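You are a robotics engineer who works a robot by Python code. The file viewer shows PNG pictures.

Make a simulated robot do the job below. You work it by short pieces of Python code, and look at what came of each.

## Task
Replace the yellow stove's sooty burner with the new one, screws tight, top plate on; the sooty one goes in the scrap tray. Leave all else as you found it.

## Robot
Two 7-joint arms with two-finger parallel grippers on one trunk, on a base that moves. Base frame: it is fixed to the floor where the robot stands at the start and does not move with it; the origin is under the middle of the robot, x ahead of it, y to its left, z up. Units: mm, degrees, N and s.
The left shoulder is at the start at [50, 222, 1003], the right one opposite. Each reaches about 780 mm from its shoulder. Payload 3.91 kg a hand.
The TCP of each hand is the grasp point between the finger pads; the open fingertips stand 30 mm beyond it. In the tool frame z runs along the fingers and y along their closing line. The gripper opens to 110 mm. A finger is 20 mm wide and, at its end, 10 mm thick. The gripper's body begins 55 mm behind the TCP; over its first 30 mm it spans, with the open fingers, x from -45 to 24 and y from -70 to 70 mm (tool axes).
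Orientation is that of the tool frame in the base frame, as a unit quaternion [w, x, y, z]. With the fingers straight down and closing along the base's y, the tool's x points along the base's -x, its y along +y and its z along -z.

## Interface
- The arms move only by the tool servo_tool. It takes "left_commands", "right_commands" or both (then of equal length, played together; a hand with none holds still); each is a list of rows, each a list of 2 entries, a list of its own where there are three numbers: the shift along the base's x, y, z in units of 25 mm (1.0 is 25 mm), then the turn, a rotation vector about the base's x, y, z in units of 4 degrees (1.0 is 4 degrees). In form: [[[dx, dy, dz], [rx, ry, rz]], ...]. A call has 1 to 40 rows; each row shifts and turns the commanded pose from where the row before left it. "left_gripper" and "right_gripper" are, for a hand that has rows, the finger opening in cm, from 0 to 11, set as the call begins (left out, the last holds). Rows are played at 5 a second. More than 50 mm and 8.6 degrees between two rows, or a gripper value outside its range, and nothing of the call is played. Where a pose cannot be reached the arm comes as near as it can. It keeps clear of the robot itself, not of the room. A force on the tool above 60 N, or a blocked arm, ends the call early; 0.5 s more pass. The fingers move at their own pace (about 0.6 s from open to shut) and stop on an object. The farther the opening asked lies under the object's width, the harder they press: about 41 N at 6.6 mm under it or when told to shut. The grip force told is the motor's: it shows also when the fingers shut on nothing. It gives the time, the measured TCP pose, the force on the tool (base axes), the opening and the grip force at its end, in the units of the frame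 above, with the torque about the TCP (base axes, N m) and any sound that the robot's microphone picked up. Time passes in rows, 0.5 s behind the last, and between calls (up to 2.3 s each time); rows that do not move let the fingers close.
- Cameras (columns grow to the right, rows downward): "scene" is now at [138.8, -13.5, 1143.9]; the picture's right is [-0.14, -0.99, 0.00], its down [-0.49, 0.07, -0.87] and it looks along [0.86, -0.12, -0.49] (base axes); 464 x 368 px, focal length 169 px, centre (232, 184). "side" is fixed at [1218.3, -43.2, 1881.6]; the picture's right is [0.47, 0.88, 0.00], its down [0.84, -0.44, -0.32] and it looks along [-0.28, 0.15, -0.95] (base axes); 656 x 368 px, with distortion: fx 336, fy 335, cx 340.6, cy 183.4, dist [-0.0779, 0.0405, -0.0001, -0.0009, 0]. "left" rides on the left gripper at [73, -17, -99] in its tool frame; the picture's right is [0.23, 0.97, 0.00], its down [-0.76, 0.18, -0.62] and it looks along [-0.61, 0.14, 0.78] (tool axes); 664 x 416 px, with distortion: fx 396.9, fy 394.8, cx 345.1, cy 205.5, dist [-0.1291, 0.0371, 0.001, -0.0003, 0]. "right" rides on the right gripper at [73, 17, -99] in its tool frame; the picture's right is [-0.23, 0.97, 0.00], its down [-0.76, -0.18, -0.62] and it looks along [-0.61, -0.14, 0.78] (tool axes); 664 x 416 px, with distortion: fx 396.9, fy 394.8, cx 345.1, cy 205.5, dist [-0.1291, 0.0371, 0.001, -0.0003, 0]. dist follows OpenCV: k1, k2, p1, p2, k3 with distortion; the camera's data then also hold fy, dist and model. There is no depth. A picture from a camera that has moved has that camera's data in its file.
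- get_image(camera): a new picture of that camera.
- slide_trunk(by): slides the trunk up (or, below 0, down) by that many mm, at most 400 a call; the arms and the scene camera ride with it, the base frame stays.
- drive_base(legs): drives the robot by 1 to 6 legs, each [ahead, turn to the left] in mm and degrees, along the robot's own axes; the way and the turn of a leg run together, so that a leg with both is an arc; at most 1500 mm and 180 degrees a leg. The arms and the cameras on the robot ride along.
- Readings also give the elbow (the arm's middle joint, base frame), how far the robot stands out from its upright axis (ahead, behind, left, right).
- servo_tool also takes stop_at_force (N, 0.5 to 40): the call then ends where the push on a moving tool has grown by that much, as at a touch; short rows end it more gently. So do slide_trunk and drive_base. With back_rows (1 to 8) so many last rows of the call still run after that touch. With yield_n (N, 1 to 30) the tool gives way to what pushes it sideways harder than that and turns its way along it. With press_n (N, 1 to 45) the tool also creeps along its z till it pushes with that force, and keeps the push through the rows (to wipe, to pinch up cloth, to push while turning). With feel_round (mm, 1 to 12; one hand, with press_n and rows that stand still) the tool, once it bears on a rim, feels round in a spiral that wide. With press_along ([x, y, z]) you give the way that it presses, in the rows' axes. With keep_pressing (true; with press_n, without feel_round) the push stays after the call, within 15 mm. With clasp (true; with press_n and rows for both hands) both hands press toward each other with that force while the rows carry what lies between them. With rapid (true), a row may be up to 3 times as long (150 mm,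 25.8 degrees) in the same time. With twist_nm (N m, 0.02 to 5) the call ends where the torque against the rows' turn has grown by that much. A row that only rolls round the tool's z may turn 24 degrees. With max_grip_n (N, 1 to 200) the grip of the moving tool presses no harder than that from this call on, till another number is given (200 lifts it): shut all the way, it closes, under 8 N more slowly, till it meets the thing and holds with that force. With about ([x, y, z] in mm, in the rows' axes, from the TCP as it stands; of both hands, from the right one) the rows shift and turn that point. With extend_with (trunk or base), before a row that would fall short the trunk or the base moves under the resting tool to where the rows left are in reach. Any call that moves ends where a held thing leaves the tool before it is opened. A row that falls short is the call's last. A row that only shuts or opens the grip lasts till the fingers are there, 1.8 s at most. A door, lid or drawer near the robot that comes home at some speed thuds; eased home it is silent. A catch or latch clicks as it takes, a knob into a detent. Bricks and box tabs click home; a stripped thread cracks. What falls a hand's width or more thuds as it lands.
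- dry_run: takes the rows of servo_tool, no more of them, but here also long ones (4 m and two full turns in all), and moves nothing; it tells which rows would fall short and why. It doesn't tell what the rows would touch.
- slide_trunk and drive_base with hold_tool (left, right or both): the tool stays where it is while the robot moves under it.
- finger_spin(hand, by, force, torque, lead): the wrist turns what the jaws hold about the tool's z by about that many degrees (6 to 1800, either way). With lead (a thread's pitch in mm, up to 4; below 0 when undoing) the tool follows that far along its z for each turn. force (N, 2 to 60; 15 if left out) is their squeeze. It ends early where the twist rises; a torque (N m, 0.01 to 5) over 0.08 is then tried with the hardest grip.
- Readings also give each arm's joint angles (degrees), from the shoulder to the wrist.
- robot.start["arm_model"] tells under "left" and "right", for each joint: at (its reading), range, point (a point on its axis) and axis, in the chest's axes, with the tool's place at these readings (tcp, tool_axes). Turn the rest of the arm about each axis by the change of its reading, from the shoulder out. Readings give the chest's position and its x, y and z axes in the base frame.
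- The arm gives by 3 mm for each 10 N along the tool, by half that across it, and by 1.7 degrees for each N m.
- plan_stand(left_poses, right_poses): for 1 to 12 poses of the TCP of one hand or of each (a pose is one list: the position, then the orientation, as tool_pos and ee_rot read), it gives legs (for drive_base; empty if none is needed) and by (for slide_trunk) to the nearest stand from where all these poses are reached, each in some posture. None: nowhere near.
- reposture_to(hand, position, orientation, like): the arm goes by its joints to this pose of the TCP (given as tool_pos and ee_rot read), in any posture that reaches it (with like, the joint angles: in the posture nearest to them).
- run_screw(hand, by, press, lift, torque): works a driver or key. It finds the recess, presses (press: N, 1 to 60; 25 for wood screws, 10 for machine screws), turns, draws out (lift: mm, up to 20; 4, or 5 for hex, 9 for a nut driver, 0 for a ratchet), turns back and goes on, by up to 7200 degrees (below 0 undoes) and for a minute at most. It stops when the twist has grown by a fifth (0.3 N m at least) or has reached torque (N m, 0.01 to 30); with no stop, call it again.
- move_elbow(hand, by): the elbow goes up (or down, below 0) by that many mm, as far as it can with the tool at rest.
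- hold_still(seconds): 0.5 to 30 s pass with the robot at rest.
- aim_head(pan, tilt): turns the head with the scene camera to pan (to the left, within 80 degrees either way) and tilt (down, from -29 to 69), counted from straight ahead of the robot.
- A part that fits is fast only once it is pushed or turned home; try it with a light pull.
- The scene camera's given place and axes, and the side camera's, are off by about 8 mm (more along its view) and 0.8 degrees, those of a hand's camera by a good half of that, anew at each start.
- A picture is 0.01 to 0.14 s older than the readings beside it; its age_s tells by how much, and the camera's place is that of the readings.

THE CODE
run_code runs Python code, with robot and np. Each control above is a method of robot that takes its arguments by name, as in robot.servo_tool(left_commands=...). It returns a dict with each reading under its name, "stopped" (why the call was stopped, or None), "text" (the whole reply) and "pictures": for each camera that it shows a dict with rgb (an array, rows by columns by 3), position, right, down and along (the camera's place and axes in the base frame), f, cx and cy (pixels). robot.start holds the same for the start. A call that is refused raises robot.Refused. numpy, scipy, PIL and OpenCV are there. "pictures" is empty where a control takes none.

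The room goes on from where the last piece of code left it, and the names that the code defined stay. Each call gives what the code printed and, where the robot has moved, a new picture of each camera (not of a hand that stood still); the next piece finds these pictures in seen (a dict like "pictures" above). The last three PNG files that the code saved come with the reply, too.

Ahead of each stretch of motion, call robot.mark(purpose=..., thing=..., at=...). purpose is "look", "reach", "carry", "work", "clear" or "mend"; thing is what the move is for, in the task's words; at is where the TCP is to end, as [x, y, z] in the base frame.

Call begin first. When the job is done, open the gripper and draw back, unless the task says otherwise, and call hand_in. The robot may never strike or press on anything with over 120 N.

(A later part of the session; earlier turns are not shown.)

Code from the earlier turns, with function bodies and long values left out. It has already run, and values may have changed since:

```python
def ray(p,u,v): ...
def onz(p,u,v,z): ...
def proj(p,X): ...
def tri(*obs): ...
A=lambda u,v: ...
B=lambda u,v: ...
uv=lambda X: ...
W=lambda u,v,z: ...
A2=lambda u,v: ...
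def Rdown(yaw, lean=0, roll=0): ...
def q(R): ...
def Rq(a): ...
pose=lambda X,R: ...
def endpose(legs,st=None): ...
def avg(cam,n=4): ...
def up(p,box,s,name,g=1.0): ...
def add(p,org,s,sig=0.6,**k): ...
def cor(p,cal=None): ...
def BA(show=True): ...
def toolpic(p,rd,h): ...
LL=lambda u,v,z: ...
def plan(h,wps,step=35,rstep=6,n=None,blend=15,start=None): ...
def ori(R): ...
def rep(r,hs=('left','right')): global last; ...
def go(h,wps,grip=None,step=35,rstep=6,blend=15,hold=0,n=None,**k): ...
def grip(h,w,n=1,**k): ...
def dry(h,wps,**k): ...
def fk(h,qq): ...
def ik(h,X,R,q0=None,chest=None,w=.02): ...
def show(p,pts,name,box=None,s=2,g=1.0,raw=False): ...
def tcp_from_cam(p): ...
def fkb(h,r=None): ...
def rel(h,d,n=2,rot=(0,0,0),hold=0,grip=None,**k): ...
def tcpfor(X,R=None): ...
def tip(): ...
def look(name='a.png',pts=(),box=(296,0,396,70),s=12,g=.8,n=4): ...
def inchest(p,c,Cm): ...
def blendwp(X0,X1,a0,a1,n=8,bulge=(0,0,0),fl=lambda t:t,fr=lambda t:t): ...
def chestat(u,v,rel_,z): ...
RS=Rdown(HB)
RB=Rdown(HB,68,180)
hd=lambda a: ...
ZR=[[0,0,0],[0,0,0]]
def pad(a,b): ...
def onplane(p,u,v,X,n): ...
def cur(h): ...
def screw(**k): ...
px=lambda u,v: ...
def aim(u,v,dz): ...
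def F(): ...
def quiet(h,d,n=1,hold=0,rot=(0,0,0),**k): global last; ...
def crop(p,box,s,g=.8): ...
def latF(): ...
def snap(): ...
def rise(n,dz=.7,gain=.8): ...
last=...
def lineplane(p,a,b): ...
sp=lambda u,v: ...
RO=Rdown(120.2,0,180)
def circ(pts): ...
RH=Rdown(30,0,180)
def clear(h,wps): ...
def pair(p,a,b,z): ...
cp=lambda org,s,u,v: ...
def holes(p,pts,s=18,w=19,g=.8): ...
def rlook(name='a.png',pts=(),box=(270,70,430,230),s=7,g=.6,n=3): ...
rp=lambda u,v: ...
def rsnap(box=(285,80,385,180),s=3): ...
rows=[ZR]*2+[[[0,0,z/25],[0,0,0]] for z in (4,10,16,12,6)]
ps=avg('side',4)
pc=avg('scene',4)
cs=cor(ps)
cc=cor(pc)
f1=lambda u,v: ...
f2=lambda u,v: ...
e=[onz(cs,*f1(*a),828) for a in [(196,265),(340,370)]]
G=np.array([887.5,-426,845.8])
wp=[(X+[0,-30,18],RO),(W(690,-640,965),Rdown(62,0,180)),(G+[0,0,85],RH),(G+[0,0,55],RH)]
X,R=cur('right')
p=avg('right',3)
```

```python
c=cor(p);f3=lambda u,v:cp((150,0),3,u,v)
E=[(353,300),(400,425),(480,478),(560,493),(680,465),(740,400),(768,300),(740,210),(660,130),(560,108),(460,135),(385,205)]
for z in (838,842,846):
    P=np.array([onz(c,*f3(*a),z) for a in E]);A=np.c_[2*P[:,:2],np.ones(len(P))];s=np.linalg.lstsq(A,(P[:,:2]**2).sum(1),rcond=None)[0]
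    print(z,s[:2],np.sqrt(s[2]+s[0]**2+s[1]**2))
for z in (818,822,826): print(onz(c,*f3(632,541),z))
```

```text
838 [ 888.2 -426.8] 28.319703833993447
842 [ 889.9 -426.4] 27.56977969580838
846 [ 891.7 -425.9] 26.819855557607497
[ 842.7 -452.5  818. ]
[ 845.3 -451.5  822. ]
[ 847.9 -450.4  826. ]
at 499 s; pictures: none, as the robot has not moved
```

```python
G=np.array([887.7,-426.5,846.3])
go('right',[(G,RH)],step=14)
grip('right',0,n=1,max_grip_n=25)
X,R=cur('right');print(X)
TT=np.array([1051,-295,849.]);RT=Rdown(119,0,180)
wp=[(X+[0,0,45],RH),((X+TT)/2+[0,0,62],Rdown(75,0,180)),(TT+[0,0,50],RT)]
dry('right',wp+[(TT,RT)]);clear('right',wp+[(TT,RT)])
```

```text
t 500.3 stopped None chest [437.7, -226.6, 1134.7] {"right joints allow a turn about the tool's z of": [140.0, -200.0], 'stops so far': 1}
  right [887.0, -427.3, 845.7] yaw -149.6 z-axis(deg) -0.1 0.2 F [0.1, 0.1, 0.5] T [0.01, 0.0, -0.01] w 85.1 0.2 q [73.1, 115.6, -101.5, 128.7, -101.3, 64.4, 26.6] elb [728.8, -633.6, 1165.6]
t 501.9 stopped None chest [437.8, -226.6, 1134.7] {'left_mean force': [-0.08, 0.14, -3.02], 'right_mean force': [0.06, 0.04, -0.02], "right joints allow a turn about the tool's z of": [140.0, -200.0], 'stops so far': 1}
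  right [887.2, -426.8, 845.9] yaw -149.5 z-axis(deg) -0.2 0.2 F [-0.4, -0.1, 0.4] T [0.02, -0.01, -0.03] w 56.9 22.7 q [73.0, 115.4, -101.3, 128.7, -101.3, 64.6, 26.8] elb [730.1, -632.8, 1164.4]
[ 886.9 -426.6  846.7]
every row is in reach
[476.6 524.9  97.  168.8  -0. ]
at 502 s; pictures: scene, right, side
```

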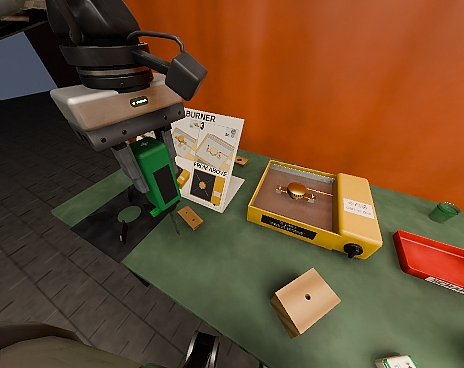

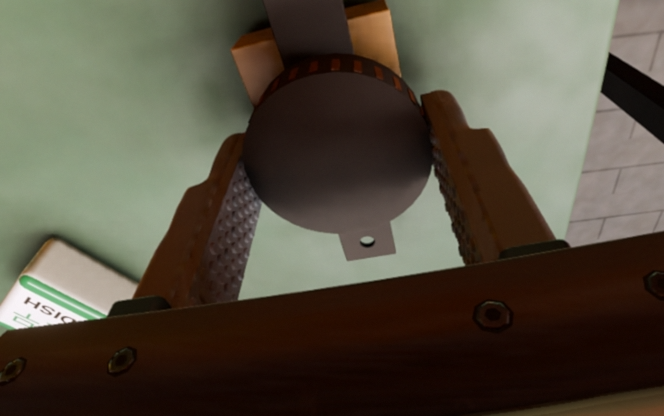

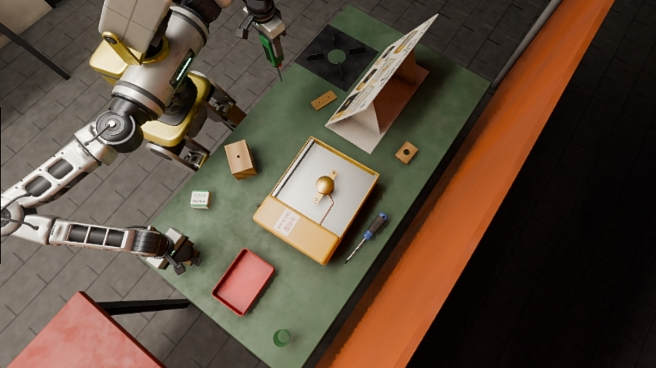

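```python
robot.mark(purpose='carry',thing='sooty burner',at=TT.tolist())
wp=[(X+[0,0,52],R),((X+TT)/2+[0,0,60],Rdown(75,0,180)),(TT+[0,0,42],RT)]
go('right',wp,step=18,rstep=5,blend=9,hold=2)
p=avg('right',3);ps=avg('side',3)
up(p,None,1.8,'a.png',.7);up(ps,(140,200,320,340),6,'b.png',.8)
```

```text
t 507.0 stopped None chest [437.7, -224.9, 1133.3] {'left_mean force': [-0.52, 0.06, -3.33], 'right_mean force': [0.12, 0.59, -1.44], "right joints allow a turn about the tool's z of": [230.0, -110.0], 'stops so far': 1}
  right [1050.5, -294.7, 891.1] yaw -61.2 z-axis(deg) -0.0 0.2 F [0.2, 0.7, -1.8] T [0.02, -0.02, 0.02] w 56.9 22.9 q [78.1, 78.9, -85.7, 92.5, -92.6, 82.6, -63.0] elb [874.5, -519.8, 1120.1]
at 507 s; pictures: scene, right, side, a.png, b.png
```

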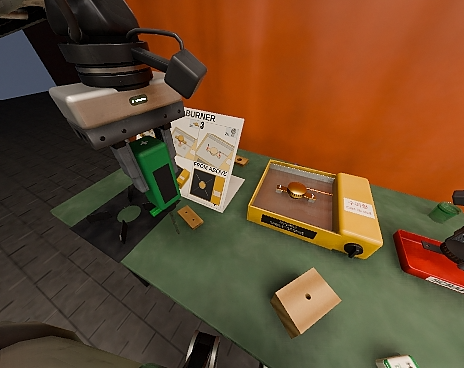

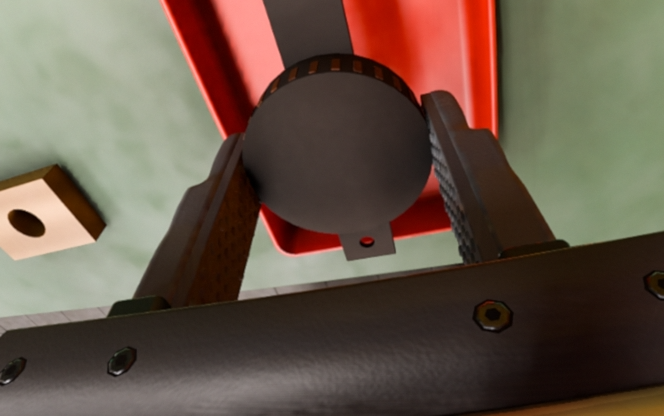

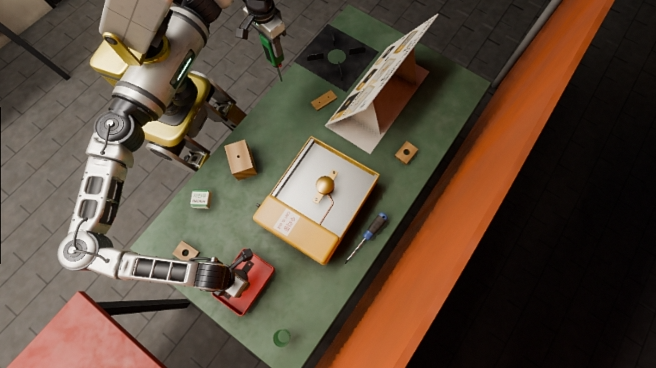

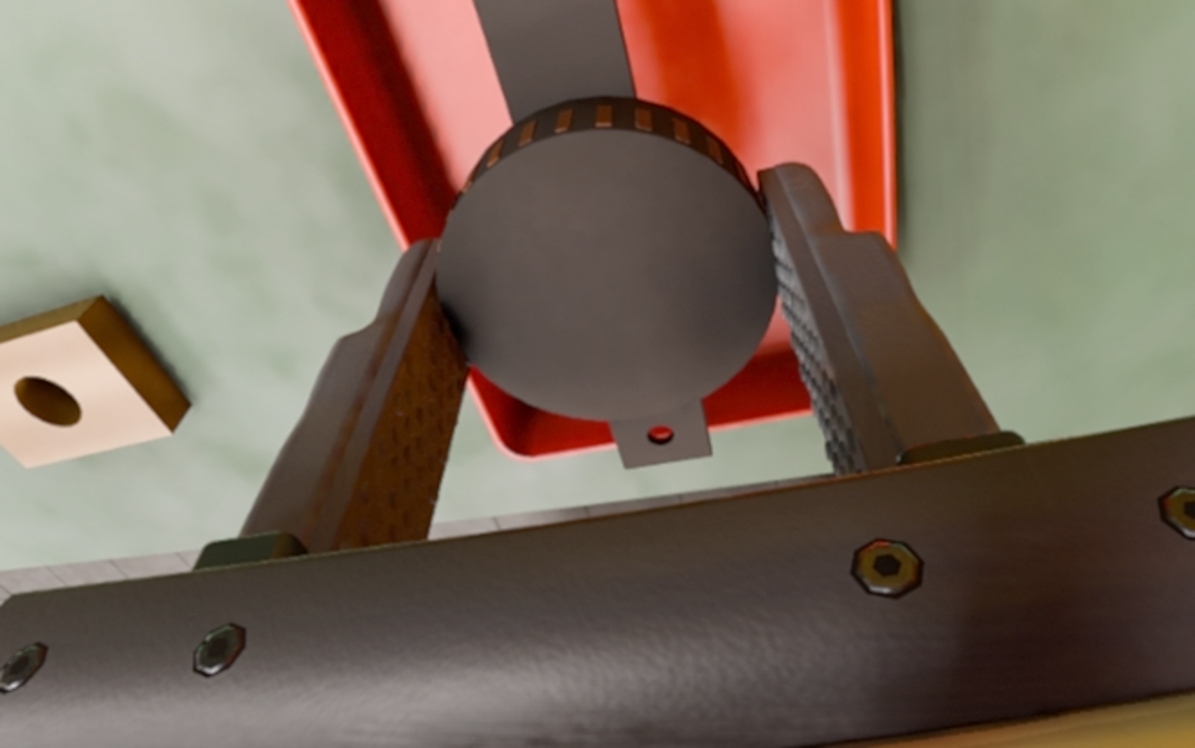

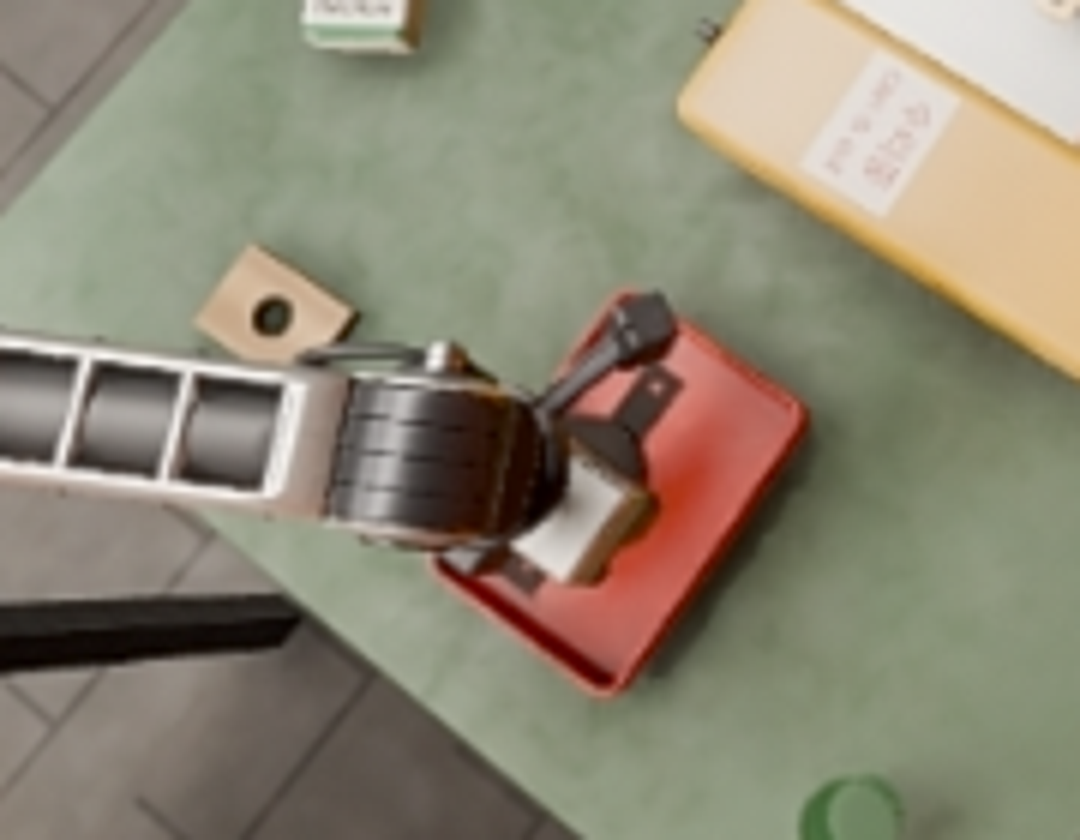

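```python
c=cor(p);f3=lambda u,v:cp((0,0),1.8,u,v);X,R=cur('right')
for a in [(292,5),(400,245),(895,5),(897,230),(560,456),(780,418)]:
    P=onz(c,*f3(*a),823)-X;print(a,round(P@hd(29),1),round(P@hd(119),1))
```

```text
(292, 5) -56.8 52.4
(400, 245) -57.5 -7.5
(895, 5) 66.7 22.2
(897, 230) 66.0 -32.9
(560, 456) -39.6 -90.2
(780, 418) 30.2 -90.7
at 507 s; pictures: none, as the robot has not moved
```

```python
T2=X+4.5*hd(29)-5*hd(119);T2[2]=857
go('right',[(T2,RT)],step=12)
rel('right',[0,0,-14],n=7,stop_at_force=2.5)
```

```text
t 508.4 stopped None chest [437.7, -224.9, 1133.3] {"right joints allow a turn about the tool's z of": [230.0, -100.0], 'stops so far': 1}
  right [1057.1, -298.9, 857.8] yaw -60.8 z-axis(deg) 0.3 0.2 F [-0.8, -0.7, -1.5] T [0.02, 0.02, 0.04] w 56.9 22.8 q [74.3, 77.4, -87.2, 89.3, -93.3, 77.2, -64.9] elb [878.9, -514.9, 1113.7]
t 510.3 stopped stopped in row 7 (right hand): the force on the tool changed by as much as was asked; the commanded pose now lies on the row's line, as far along as the tool got chest [437.6, -224.9, 1133.3] {"right joints allow a turn about the tool's z of": [230.0, -100.0], 'stops so far': 1, 'stopped in row 7 (right hand)': "the force on the tool changed by as much as was asked; the commanded pose now lies on the row's line, as far along as the tool got"}
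  right [1055.5, -297.9, 846.9] yaw -60.8 z-axis(deg) 0.1 0.2 F [1.1, 0.1, 0.1] T [-0.03, 0.0, 0.01] w 56.9 22.7 q [73.0, 76.9, -87.6, 88.8, -93.6, 75.6, -64.8] elb [880.2, -510.7, 1109.3]
at 510 s; pictures: scene, right, side
```

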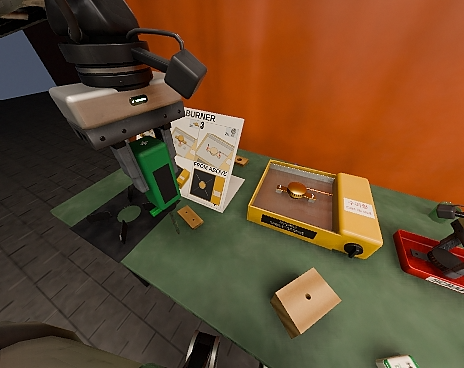

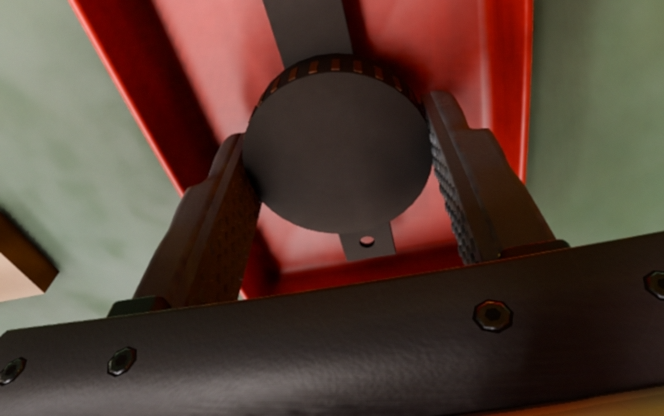

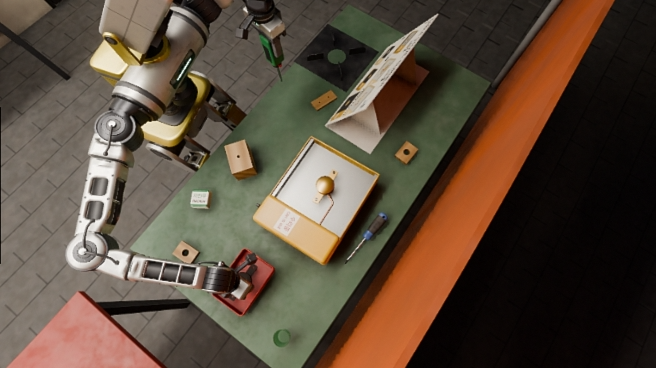

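```python
robot.mark(purpose='clear',thing='sooty burner',at=[1055,-298,920])
rows=[ZR]*3+[[[0,0,z/25],[0,0,0]] for z in (5,12,20,20,12,5)]
rep(robot.servo_tool(right_commands=rows,right_gripper=7.4),('right',))
print(last['text'])
p=avg('right',3);pl=avg('left',3)
up(p,None,1.6,'a.png',.7);up(pl,None,1.6,'b.png',.7)
```

```text
t 512.8 stopped None chest [437.6, -224.8, 1133.3] {"right joints allow a turn about the tool's z of": [230.0, -100.0], 'stops so far': 1}
  right [1056.8, -298.9, 919.4] yaw -60.8 z-axis(deg) 0.1 0.2 F [-0.3, -0.3, -0.1] T [0.02, 0.02, -0.01] w 74.0 0.0 q [79.4, 79.2, -82.0, 91.8, -92.1, 87.5, -64.6] elb [872.5, -520.9, 1123.0]
time_s: 512.8
left_tool_pos: [538.0, 95.6, 1113.3]
left_ee_rot: [0.0, 0.803, -0.596, 0.0]
left_ft_force: [0.4, 0.0, -2.9]
left_torque: [-0.03, 0.0, -0.01]
left_gripper_width: 41.8
left_grip_force: 40.6
left_joint angles: [117.3, 51.7, -80.9, 126.9, -57.4, 103.0, -34.8]
left_elbow: [309.9, 255.1, 1230.0]
right_tool_pos: [1056.8, -298.9, 919.4]
right_ee_rot: [0.0, 0.506, 0.862, 0.002]
right_ft_force: [-0.3, -0.3, -0.1]
right_torque: [0.02, 0.02, -0.01]
right_gripper_width: 74.0
right_grip_force: 0.0
right_joint angles: [79.4, 79.2, -82.0, 91.8, -92.1, 87.5, -64.6]
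right_elbow: [872.5, -520.9, 1123.0]
right joints allow a turn about the tool's z of: [230.0, -100.0]
trunk travel left (down, up): [-376.0, 107.0]
robot x, y, heading: [441.0, -225.9, 42.0]
stands out: [470.0, 293.0, 506.0, 564.0]
chest position: [437.6, -224.8, 1133.3]
chest axes: [[0.7424, 0.67, -0.0002], [-0.67, 0.7424, -0.0001], [0.0001, 0.0002, 1.0]]
head pan, tilt: [12.0, 41.9]
stops so far: 1
at 513 s; pictures: scene, right, side, a.png, b.png
```

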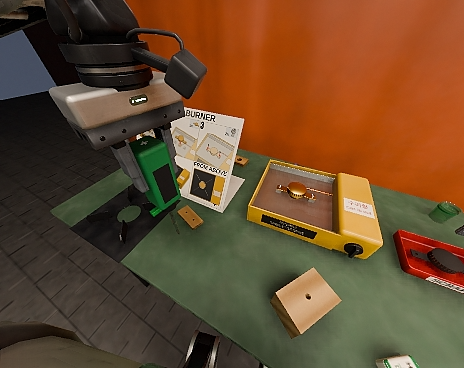

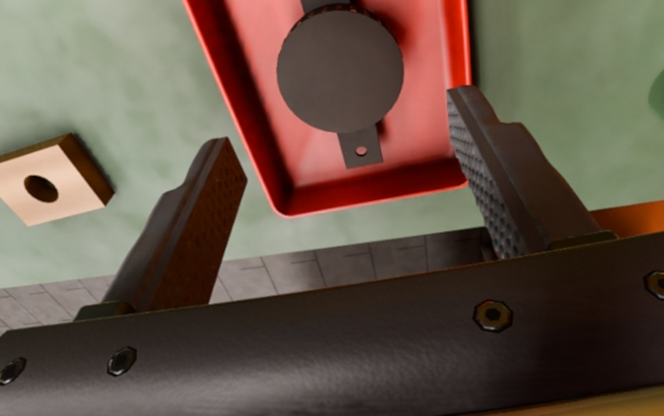

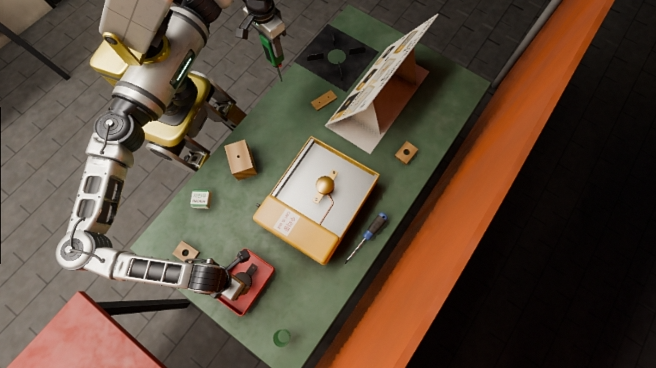

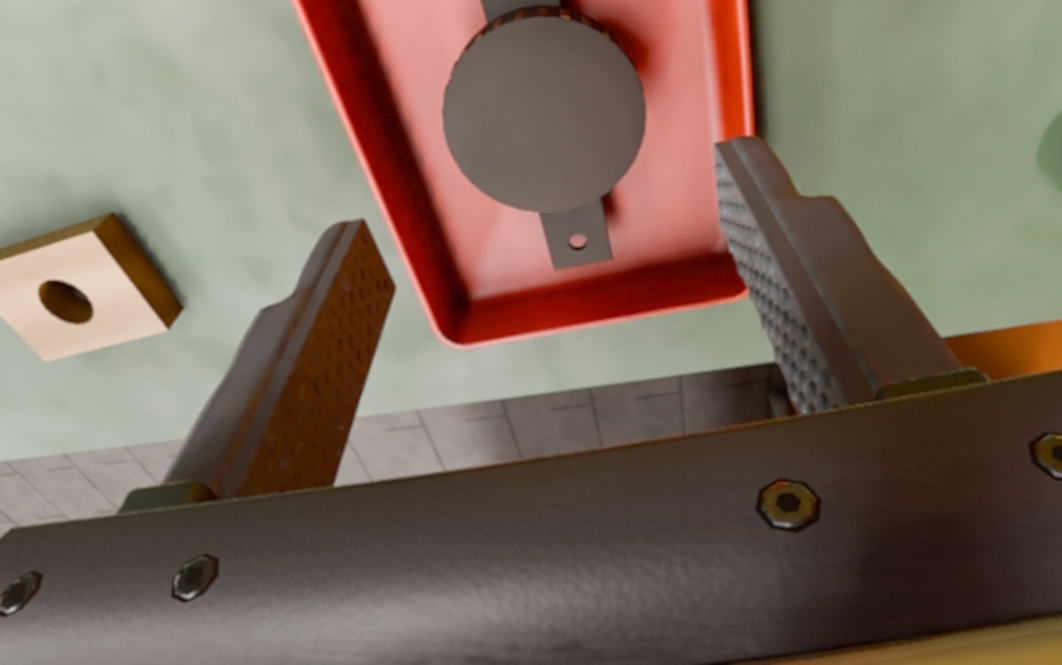

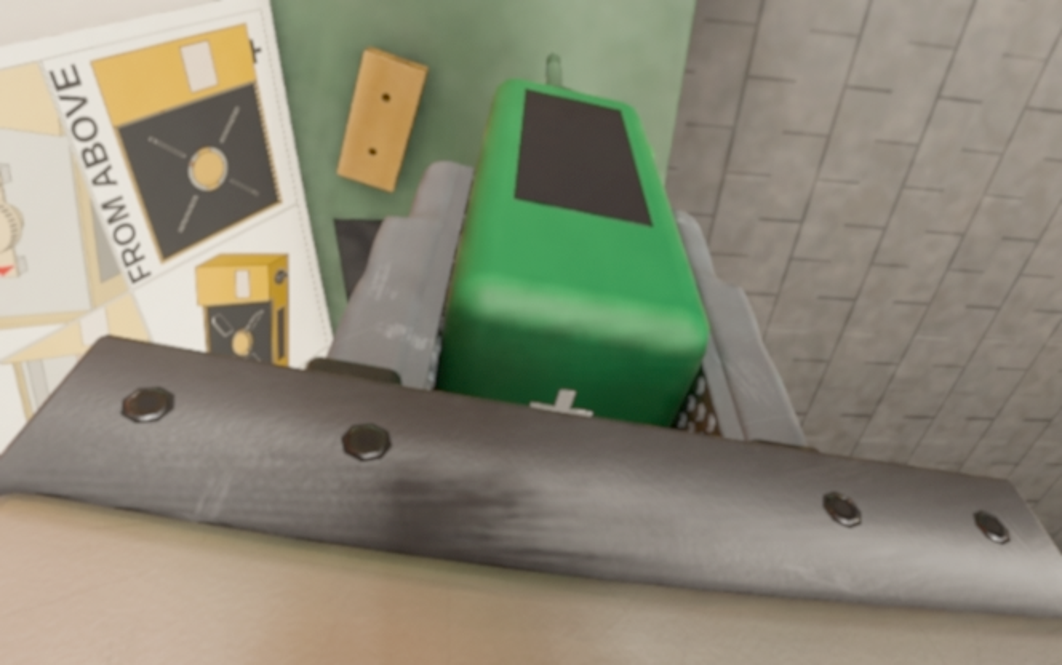

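```python
robot.mark(purpose='carry',thing='electric screwdriver',at=[886,108,1080])
rep(robot.drive_base(legs=[[0,-21.3]]))
print(last['robot x, y, heading'])
Xl=np.array([886,108,1080.]);Rl=RS;lat=hd(175)
XB=Xl+Rl.apply([-3,0,91])+[0,0,-3]-RB.apply([0,0,19]);print(XB)
Xr,Rr=cur('right');print(Xr,ori(Rr));print(cur('left')[0],uv(cur('left')[0]),uv(Xl))
wl=[(W(740,-290,1100),RS),(Xl,Rl)]
wr=[(Xr+[-15,40,50],Rdown(95,10,180)),(np.array([890,-200,1010]),Rdown(86,60,180)),(XB-70*hd(85),RB)]
dry('left',wl);clear('left',wl);dry('right',wr);clear('right',wr)
```

```text
t 514.4 stopped None chest [437.6, -224.7, 1133.3] {'stops so far': 1}
  left [649.4, 38.2, 1113.2] yaw 85.5 z-axis(deg) 0.0 0.0 F [-0.5, -0.3, -3.4] T [0.03, 0.04, -0.01] w 41.8 41.0 q [117.2, 51.6, -80.9, 126.8, -57.5, 103.0, -34.8] elb [493.9, 268.1, 1226.4]
  right [988.1, -516.4, 919.4] yaw -82.1 z-axis(deg) -0.0 0.2 F [0.6, 0.2, 0.4] T [0.01, 0.0, 0.0] w 74.0 0.1 q [79.3, 79.3, -82.0, 92.0, -92.0, 87.4, -64.5] elb [733.6, -657.5, 1123.6]
[439.7, -227.9, 21.0]
[884.7  93.4 993.1]
[ 987.2 -516.4  919.6] yaw -82.2 z-axis(deg) 0.1 0.1
[ 649.5   38.  1113.2] [ 596.  -261.  1113.2] [ 838.5 -306.  1080. ]
every row is in reach
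[115.7 160.9 177.4 306.8  -0. ]
every row is in reach
[166.6 334.4  82.8 118.5  -0. ]
at 514 s; pictures: scene, right, left, side
```

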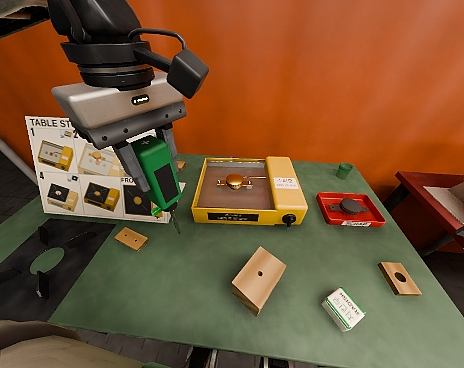

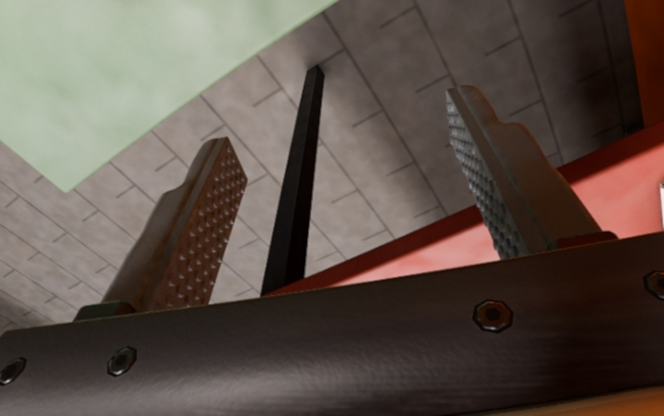

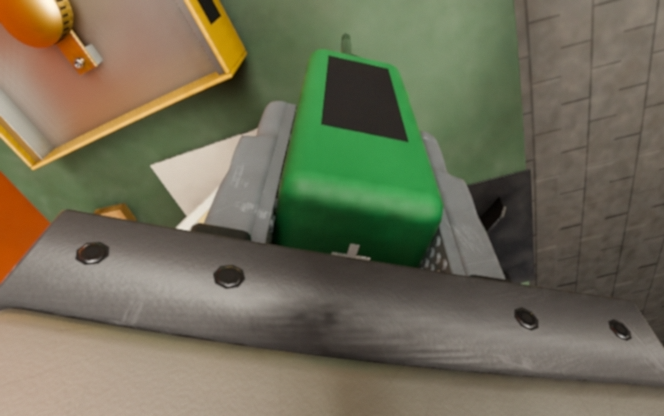

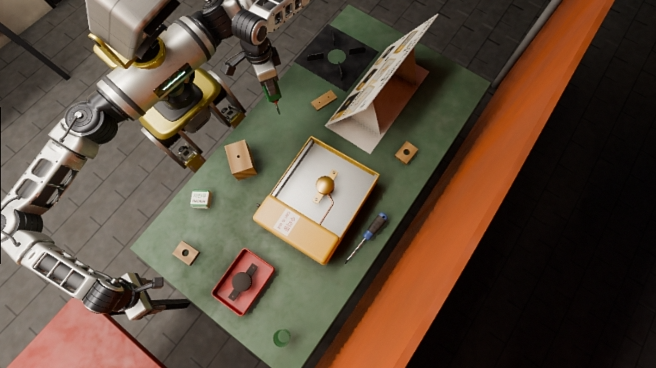

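```python
robot.mark(purpose='reach',thing="driver's direction bar",at=XB.tolist())
rr_=plan('right',wr,step=30,rstep=5);rl_=plan('left',wl,n=len(rr_)-6)+[ZR]*6;print(len(rr_))
rep(robot.servo_tool(left_commands=rl_,right_commands=rr_,right_gripper=11))
Xl,Rl=cur('left');Xr,Rr=cur('right');print(Xl,Xr,tip())
p=avg('right',3);pc=avg('scene',3)
show(p,[Xl+Rl.apply([-3,y,91]) for y in (-30,-21,0,21,30)]+[tip()],'a.png',None,1.8,.7);up(pc,(170,80,330,220),6,'b.png',.8)
```

```text
22
t 519.2 stopped None chest [437.8, -224.8, 1132.9] {"left joints allow a turn about the tool's z of": [100.0, -250.0], "right joints allow a turn about the tool's z of": [210.0, -250.0], 'stops so far': 1}
  left [885.4, 106.9, 1080.7] yaw 85.1 z-axis(deg) -0.1 0.1 F [0.7, 0.1, -2.9] T [-0.02, 0.01, -0.01] w 41.8 41.0 q [105.3, 25.4, -89.1, 67.8, -79.9, 102.1, -72.2] elb [617.1, 198.0, 1207.9]
  right [878.9, 22.0, 992.6] yaw -95.1 z-axis(deg) 4.7 67.3 F [0.4, -0.5, 0.8] T [0.01, -0.02, 0.02] w 109.9 0.0 q [71.8, 28.6, -80.6, 100.9, -118.9, 26.2, 14.4] elb [850.0, -441.1, 1051.2]
[ 885.6  106.8 1080.5] [878.   22.1 992.2] [885.7 108.  890.5]
at 519 s; pictures: scene, right, left, side, a.png, b.png
```

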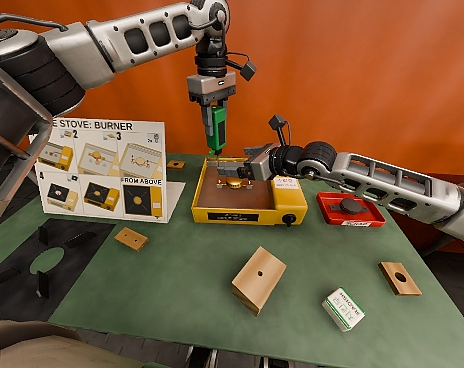

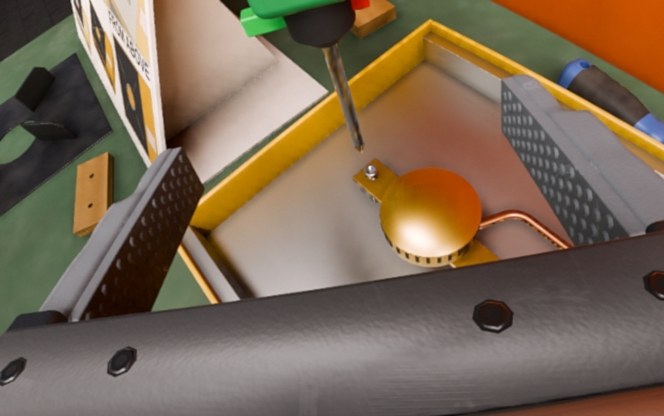

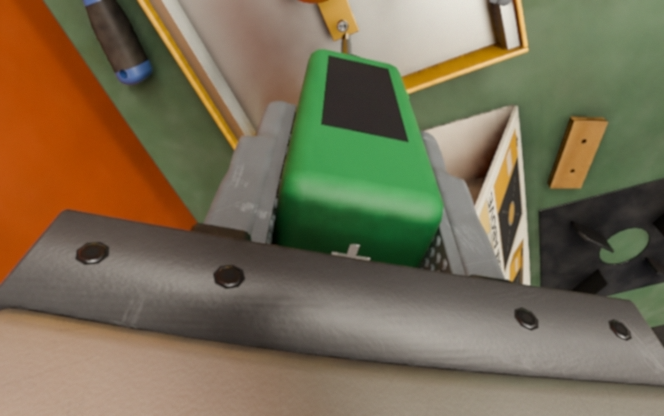

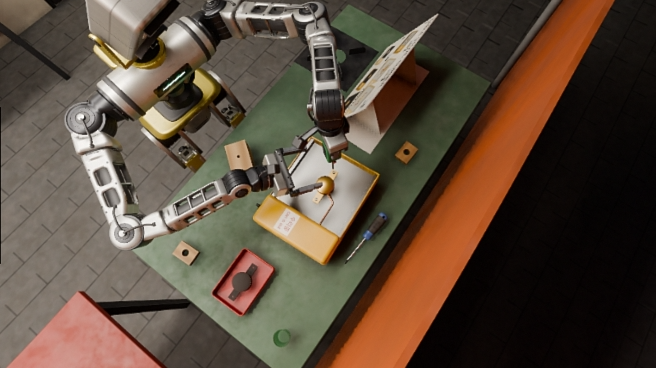

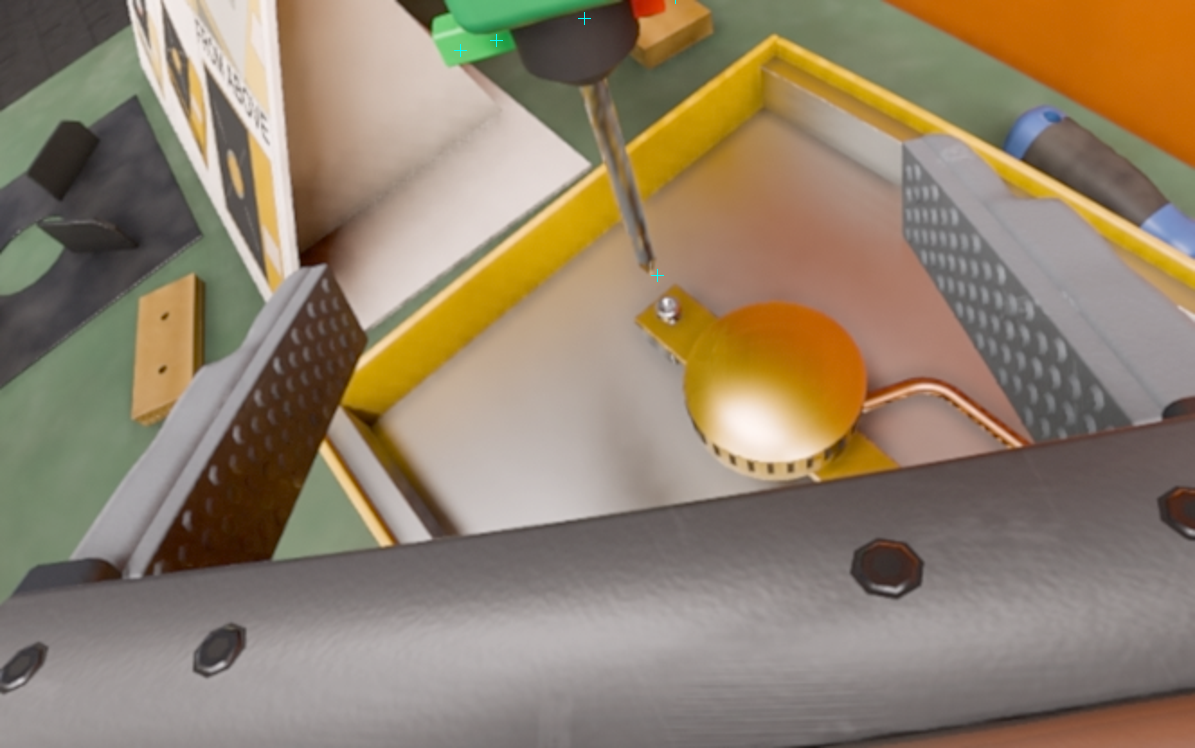

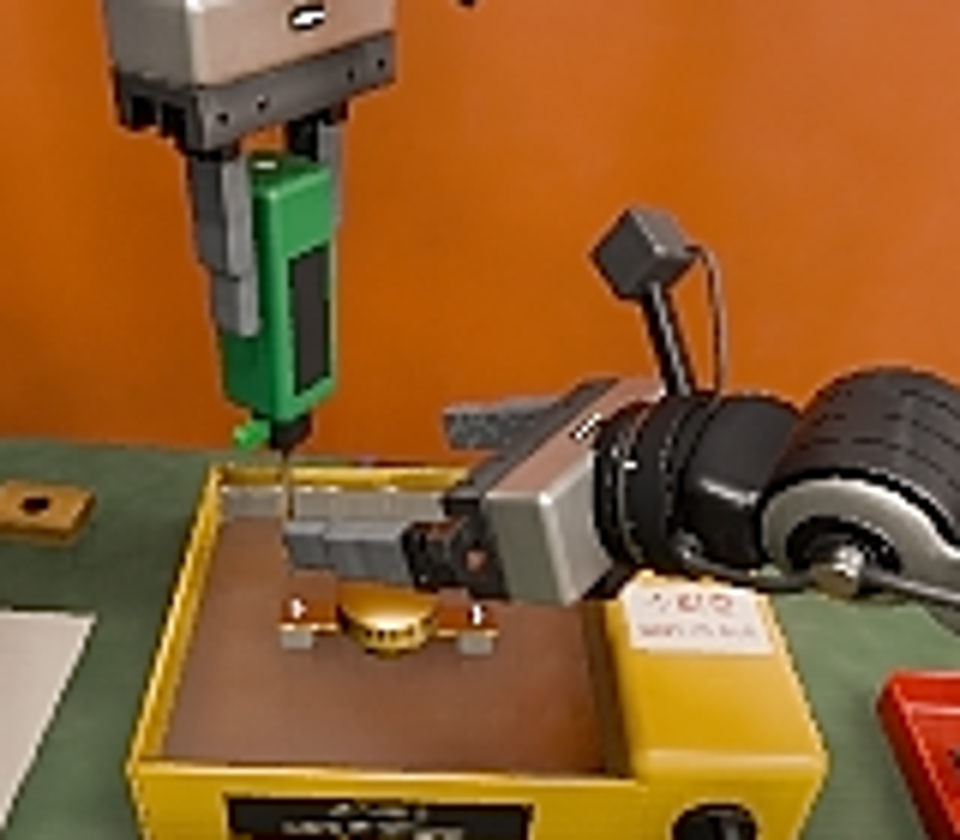

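```python
XB=Xl+Rl.apply([-3,0,91])+[0,0,-3]-RB.apply([0,0,19])
go('right',[(XB-12*lat,RB)],step=18)
pc0=avg('scene',2);p0=avg('right',1)
robot.mark(purpose='work',thing="driver's direction bar",at=(XB-34*lat).tolist())
rel('right',-23*lat,n=6,stop_at_force=9)
p=avg('right',3);pc=avg('scene',3)
up(pc0,(170,80,330,220),6,'a.png',.8);up(pc,(170,80,330,220),6,'b.png',.8)
```

```text
t 520.9 stopped None chest [439.4, -226.9, 1132.6] {"right joints allow a turn about the tool's z of": [210.0, -260.0], 'stops so far': 1}
  right [898.9, 91.1, 995.8] yaw -95.1 z-axis(deg) 4.7 67.3 F [-0.1, 0.7, 0.7] T [-0.01, 0.0, -0.01] w 109.9 0.1 q [76.3, 15.3, -83.3, 83.0, -109.6, 23.5, 6.5] elb [848.7, -370.4, 1066.6]
t 522.4 stopped None chest [439.4, -226.9, 1132.6] {"right joints allow a turn about the tool's z of": [210.0, -170.0], 'heard': 'click', 'stops so far': 1}
  right [919.5, 90.6, 993.8] yaw -94.9 z-axis(deg) 4.5 67.5 F [-3.4, 0.1, -0.3] T [-0.01, 0.01, 0.05] w 110.0 0.8 q [76.6, 14.9, -83.1, 78.2, -98.8, 22.8, -5.0] elb [851.1, -368.0, 1067.1]
at 522 s; pictures: scene, right, side, a.png, b.png
```

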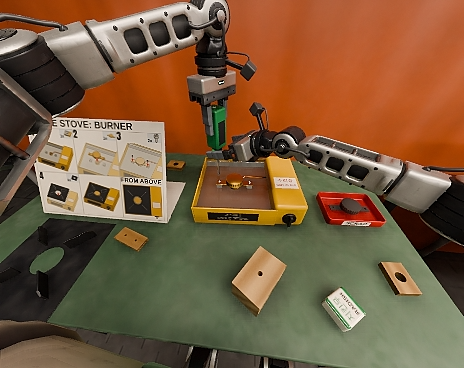

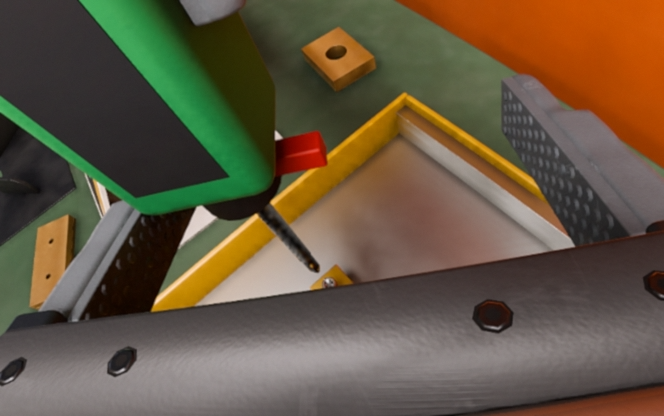

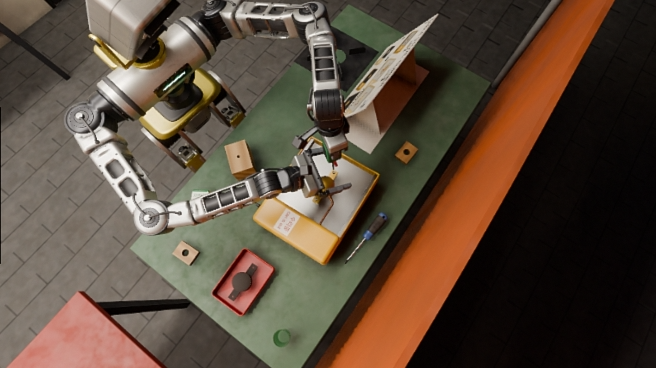

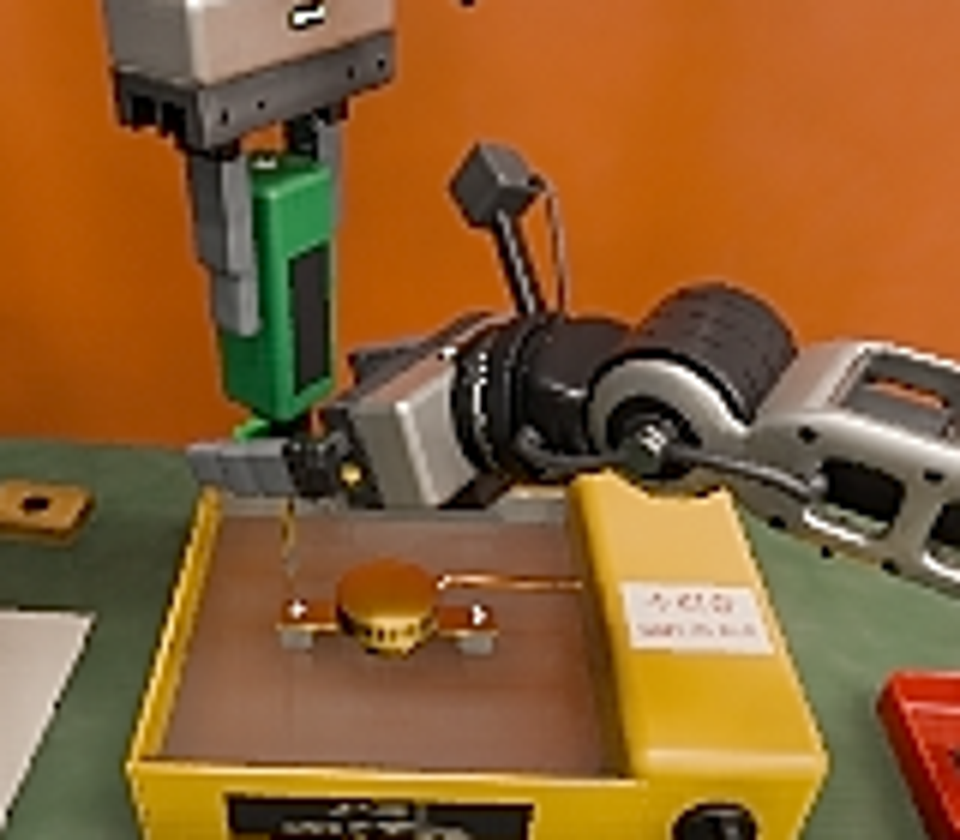

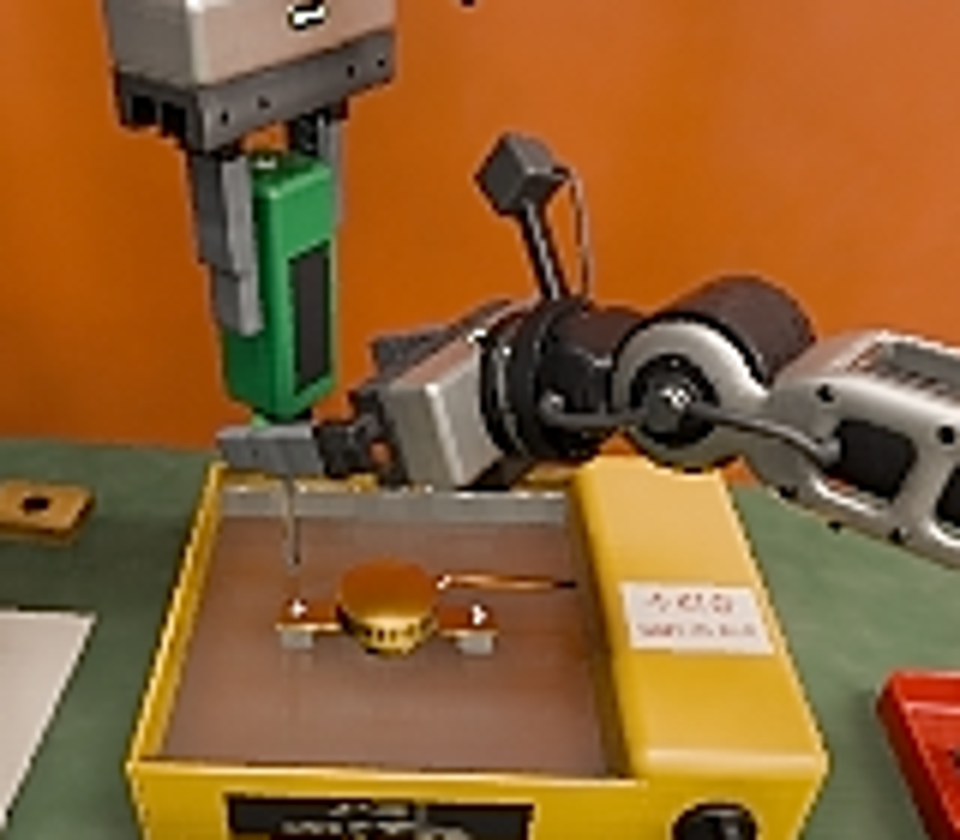

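```python
XW=np.array([875,-95,990.])
robot.mark(purpose='clear',thing="driver's direction bar",at=XW.tolist())
Xr,Rr=cur('right')
go('right',[(Xr+14*lat-6*hd(85),RB),(Xr+20*lat-60*hd(85),RB),(XW,RB)],step=28,blend=6)
rep(last,('left',));print(tip())
pl=look('a.png');p=avg('right',3);up(p,(280,0,500,160),5,'b.png',.8)
```

```text
t 524.8 stopped None chest [438.7, -226.6, 1133.7] {"right joints allow a turn about the tool's z of": [180.0, -240.0], 'stops so far': 1}
  right [876.7, -96.6, 991.2] yaw -95.0 z-axis(deg) 4.6 67.9 F [0.2, 0.7, -0.1] T [0.01, 0.01, -0.01] w 109.9 0.0 q [73.4, 52.5, -85.2, 117.7, -105.7, 18.9, 3.2] elb [818.9, -558.2, 1080.9]
t 524.8 stopped None chest [438.7, -226.6, 1133.7] {"right joints allow a turn about the tool's z of": [180.0, -240.0], 'stops so far': 1}
  left [884.2, 106.3, 1081.2] yaw 85.0 z-axis(deg) -0.1 0.1 F [0.0, 0.5, -3.9] T [0.0, -0.01, 0.0] w 41.8 40.7 q [105.3, 25.5, -89.1, 67.9, -80.0, 102.0, -72.2] elb [619.4, 196.4, 1204.5]
[884.6 107.  890.8]
at 525 s; pictures: scene, right, side, a.png, b.png
```

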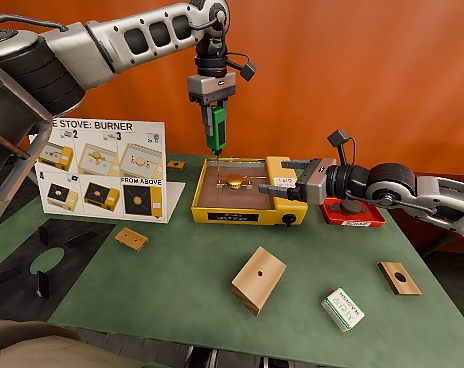

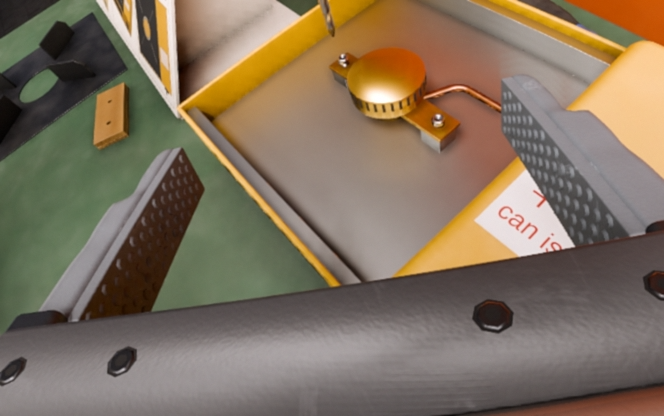

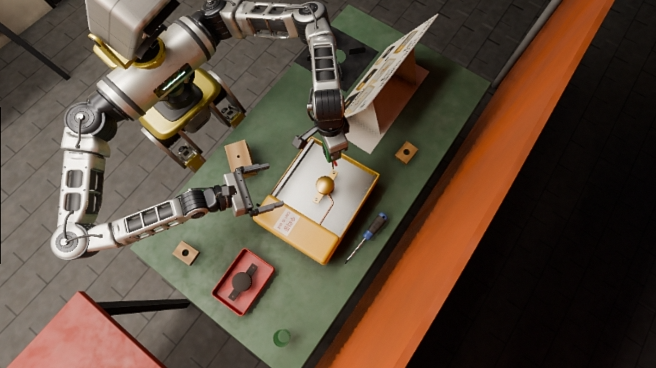

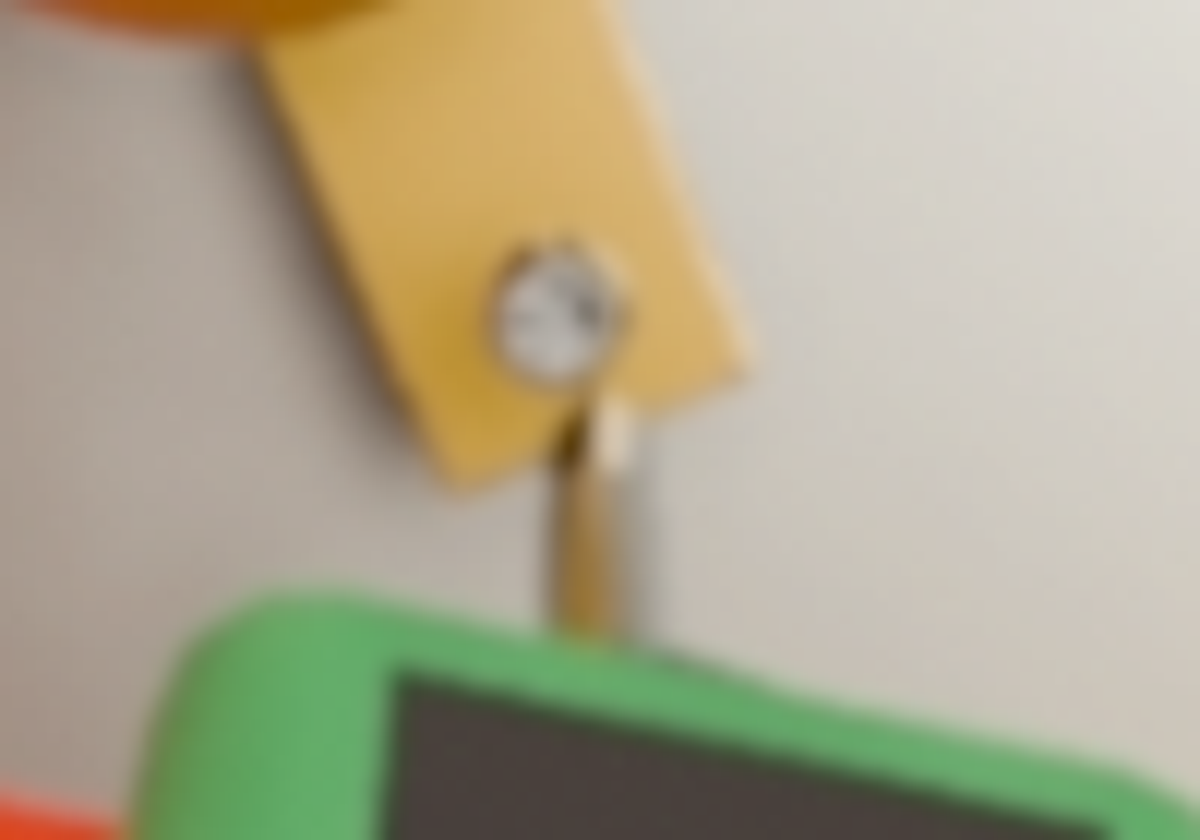

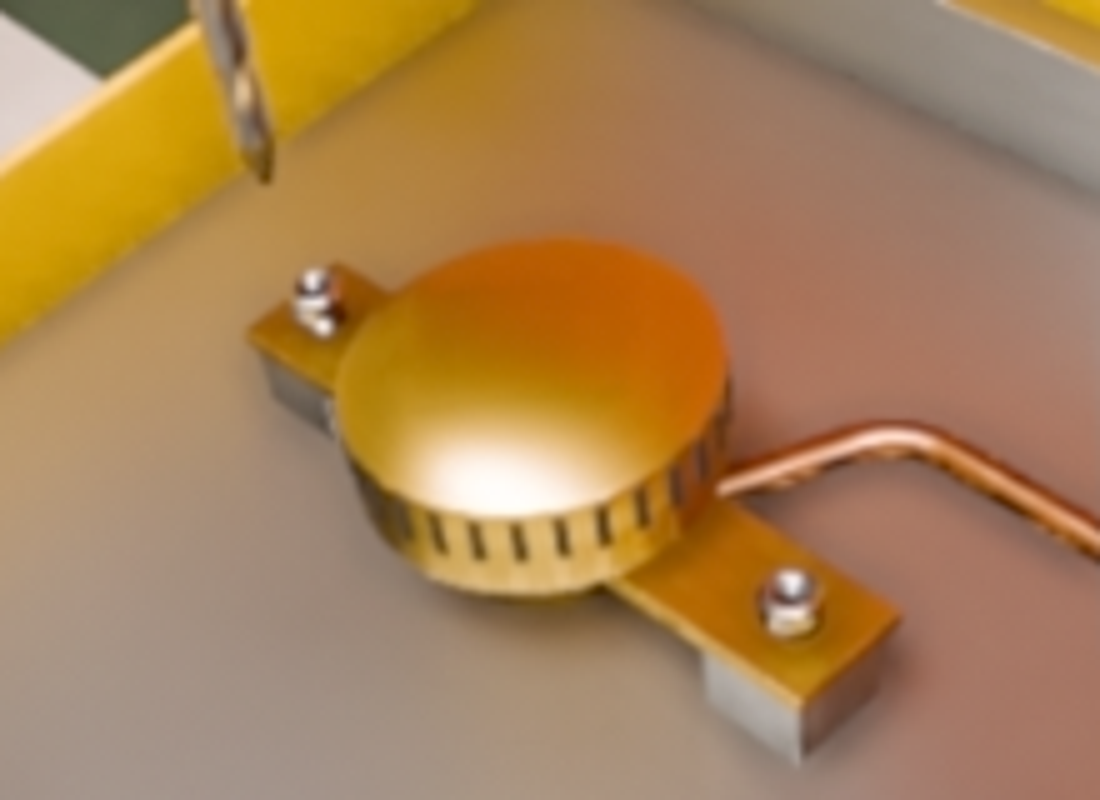

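```python
d=aim(557,325,25.1);print(d,tip()+d)
robot.mark(purpose='reach',thing='first burner screw',at=tcpfor(tip()+d).tolist())
quiet('left',[d[0],d[1],-16.5],n=4,hold=2);print(tip())
pl=look('a.png');p=avg('right',3);up(p,(300,10,400,90),10,'b.png',.8)
```

```text
[  3.    0.9 -25.1] [887.6 107.9 865.7]
526.0 [3.01, 0.92, -16.5] [888.5, 108.1, 1064.2] Fm [0.14, 0.21, -3.32] T [-0.03, -0.04, 0.02]  
[889.1 108.3 873.8]
at 526 s; pictures: scene, left, side, a.png, b.png
```

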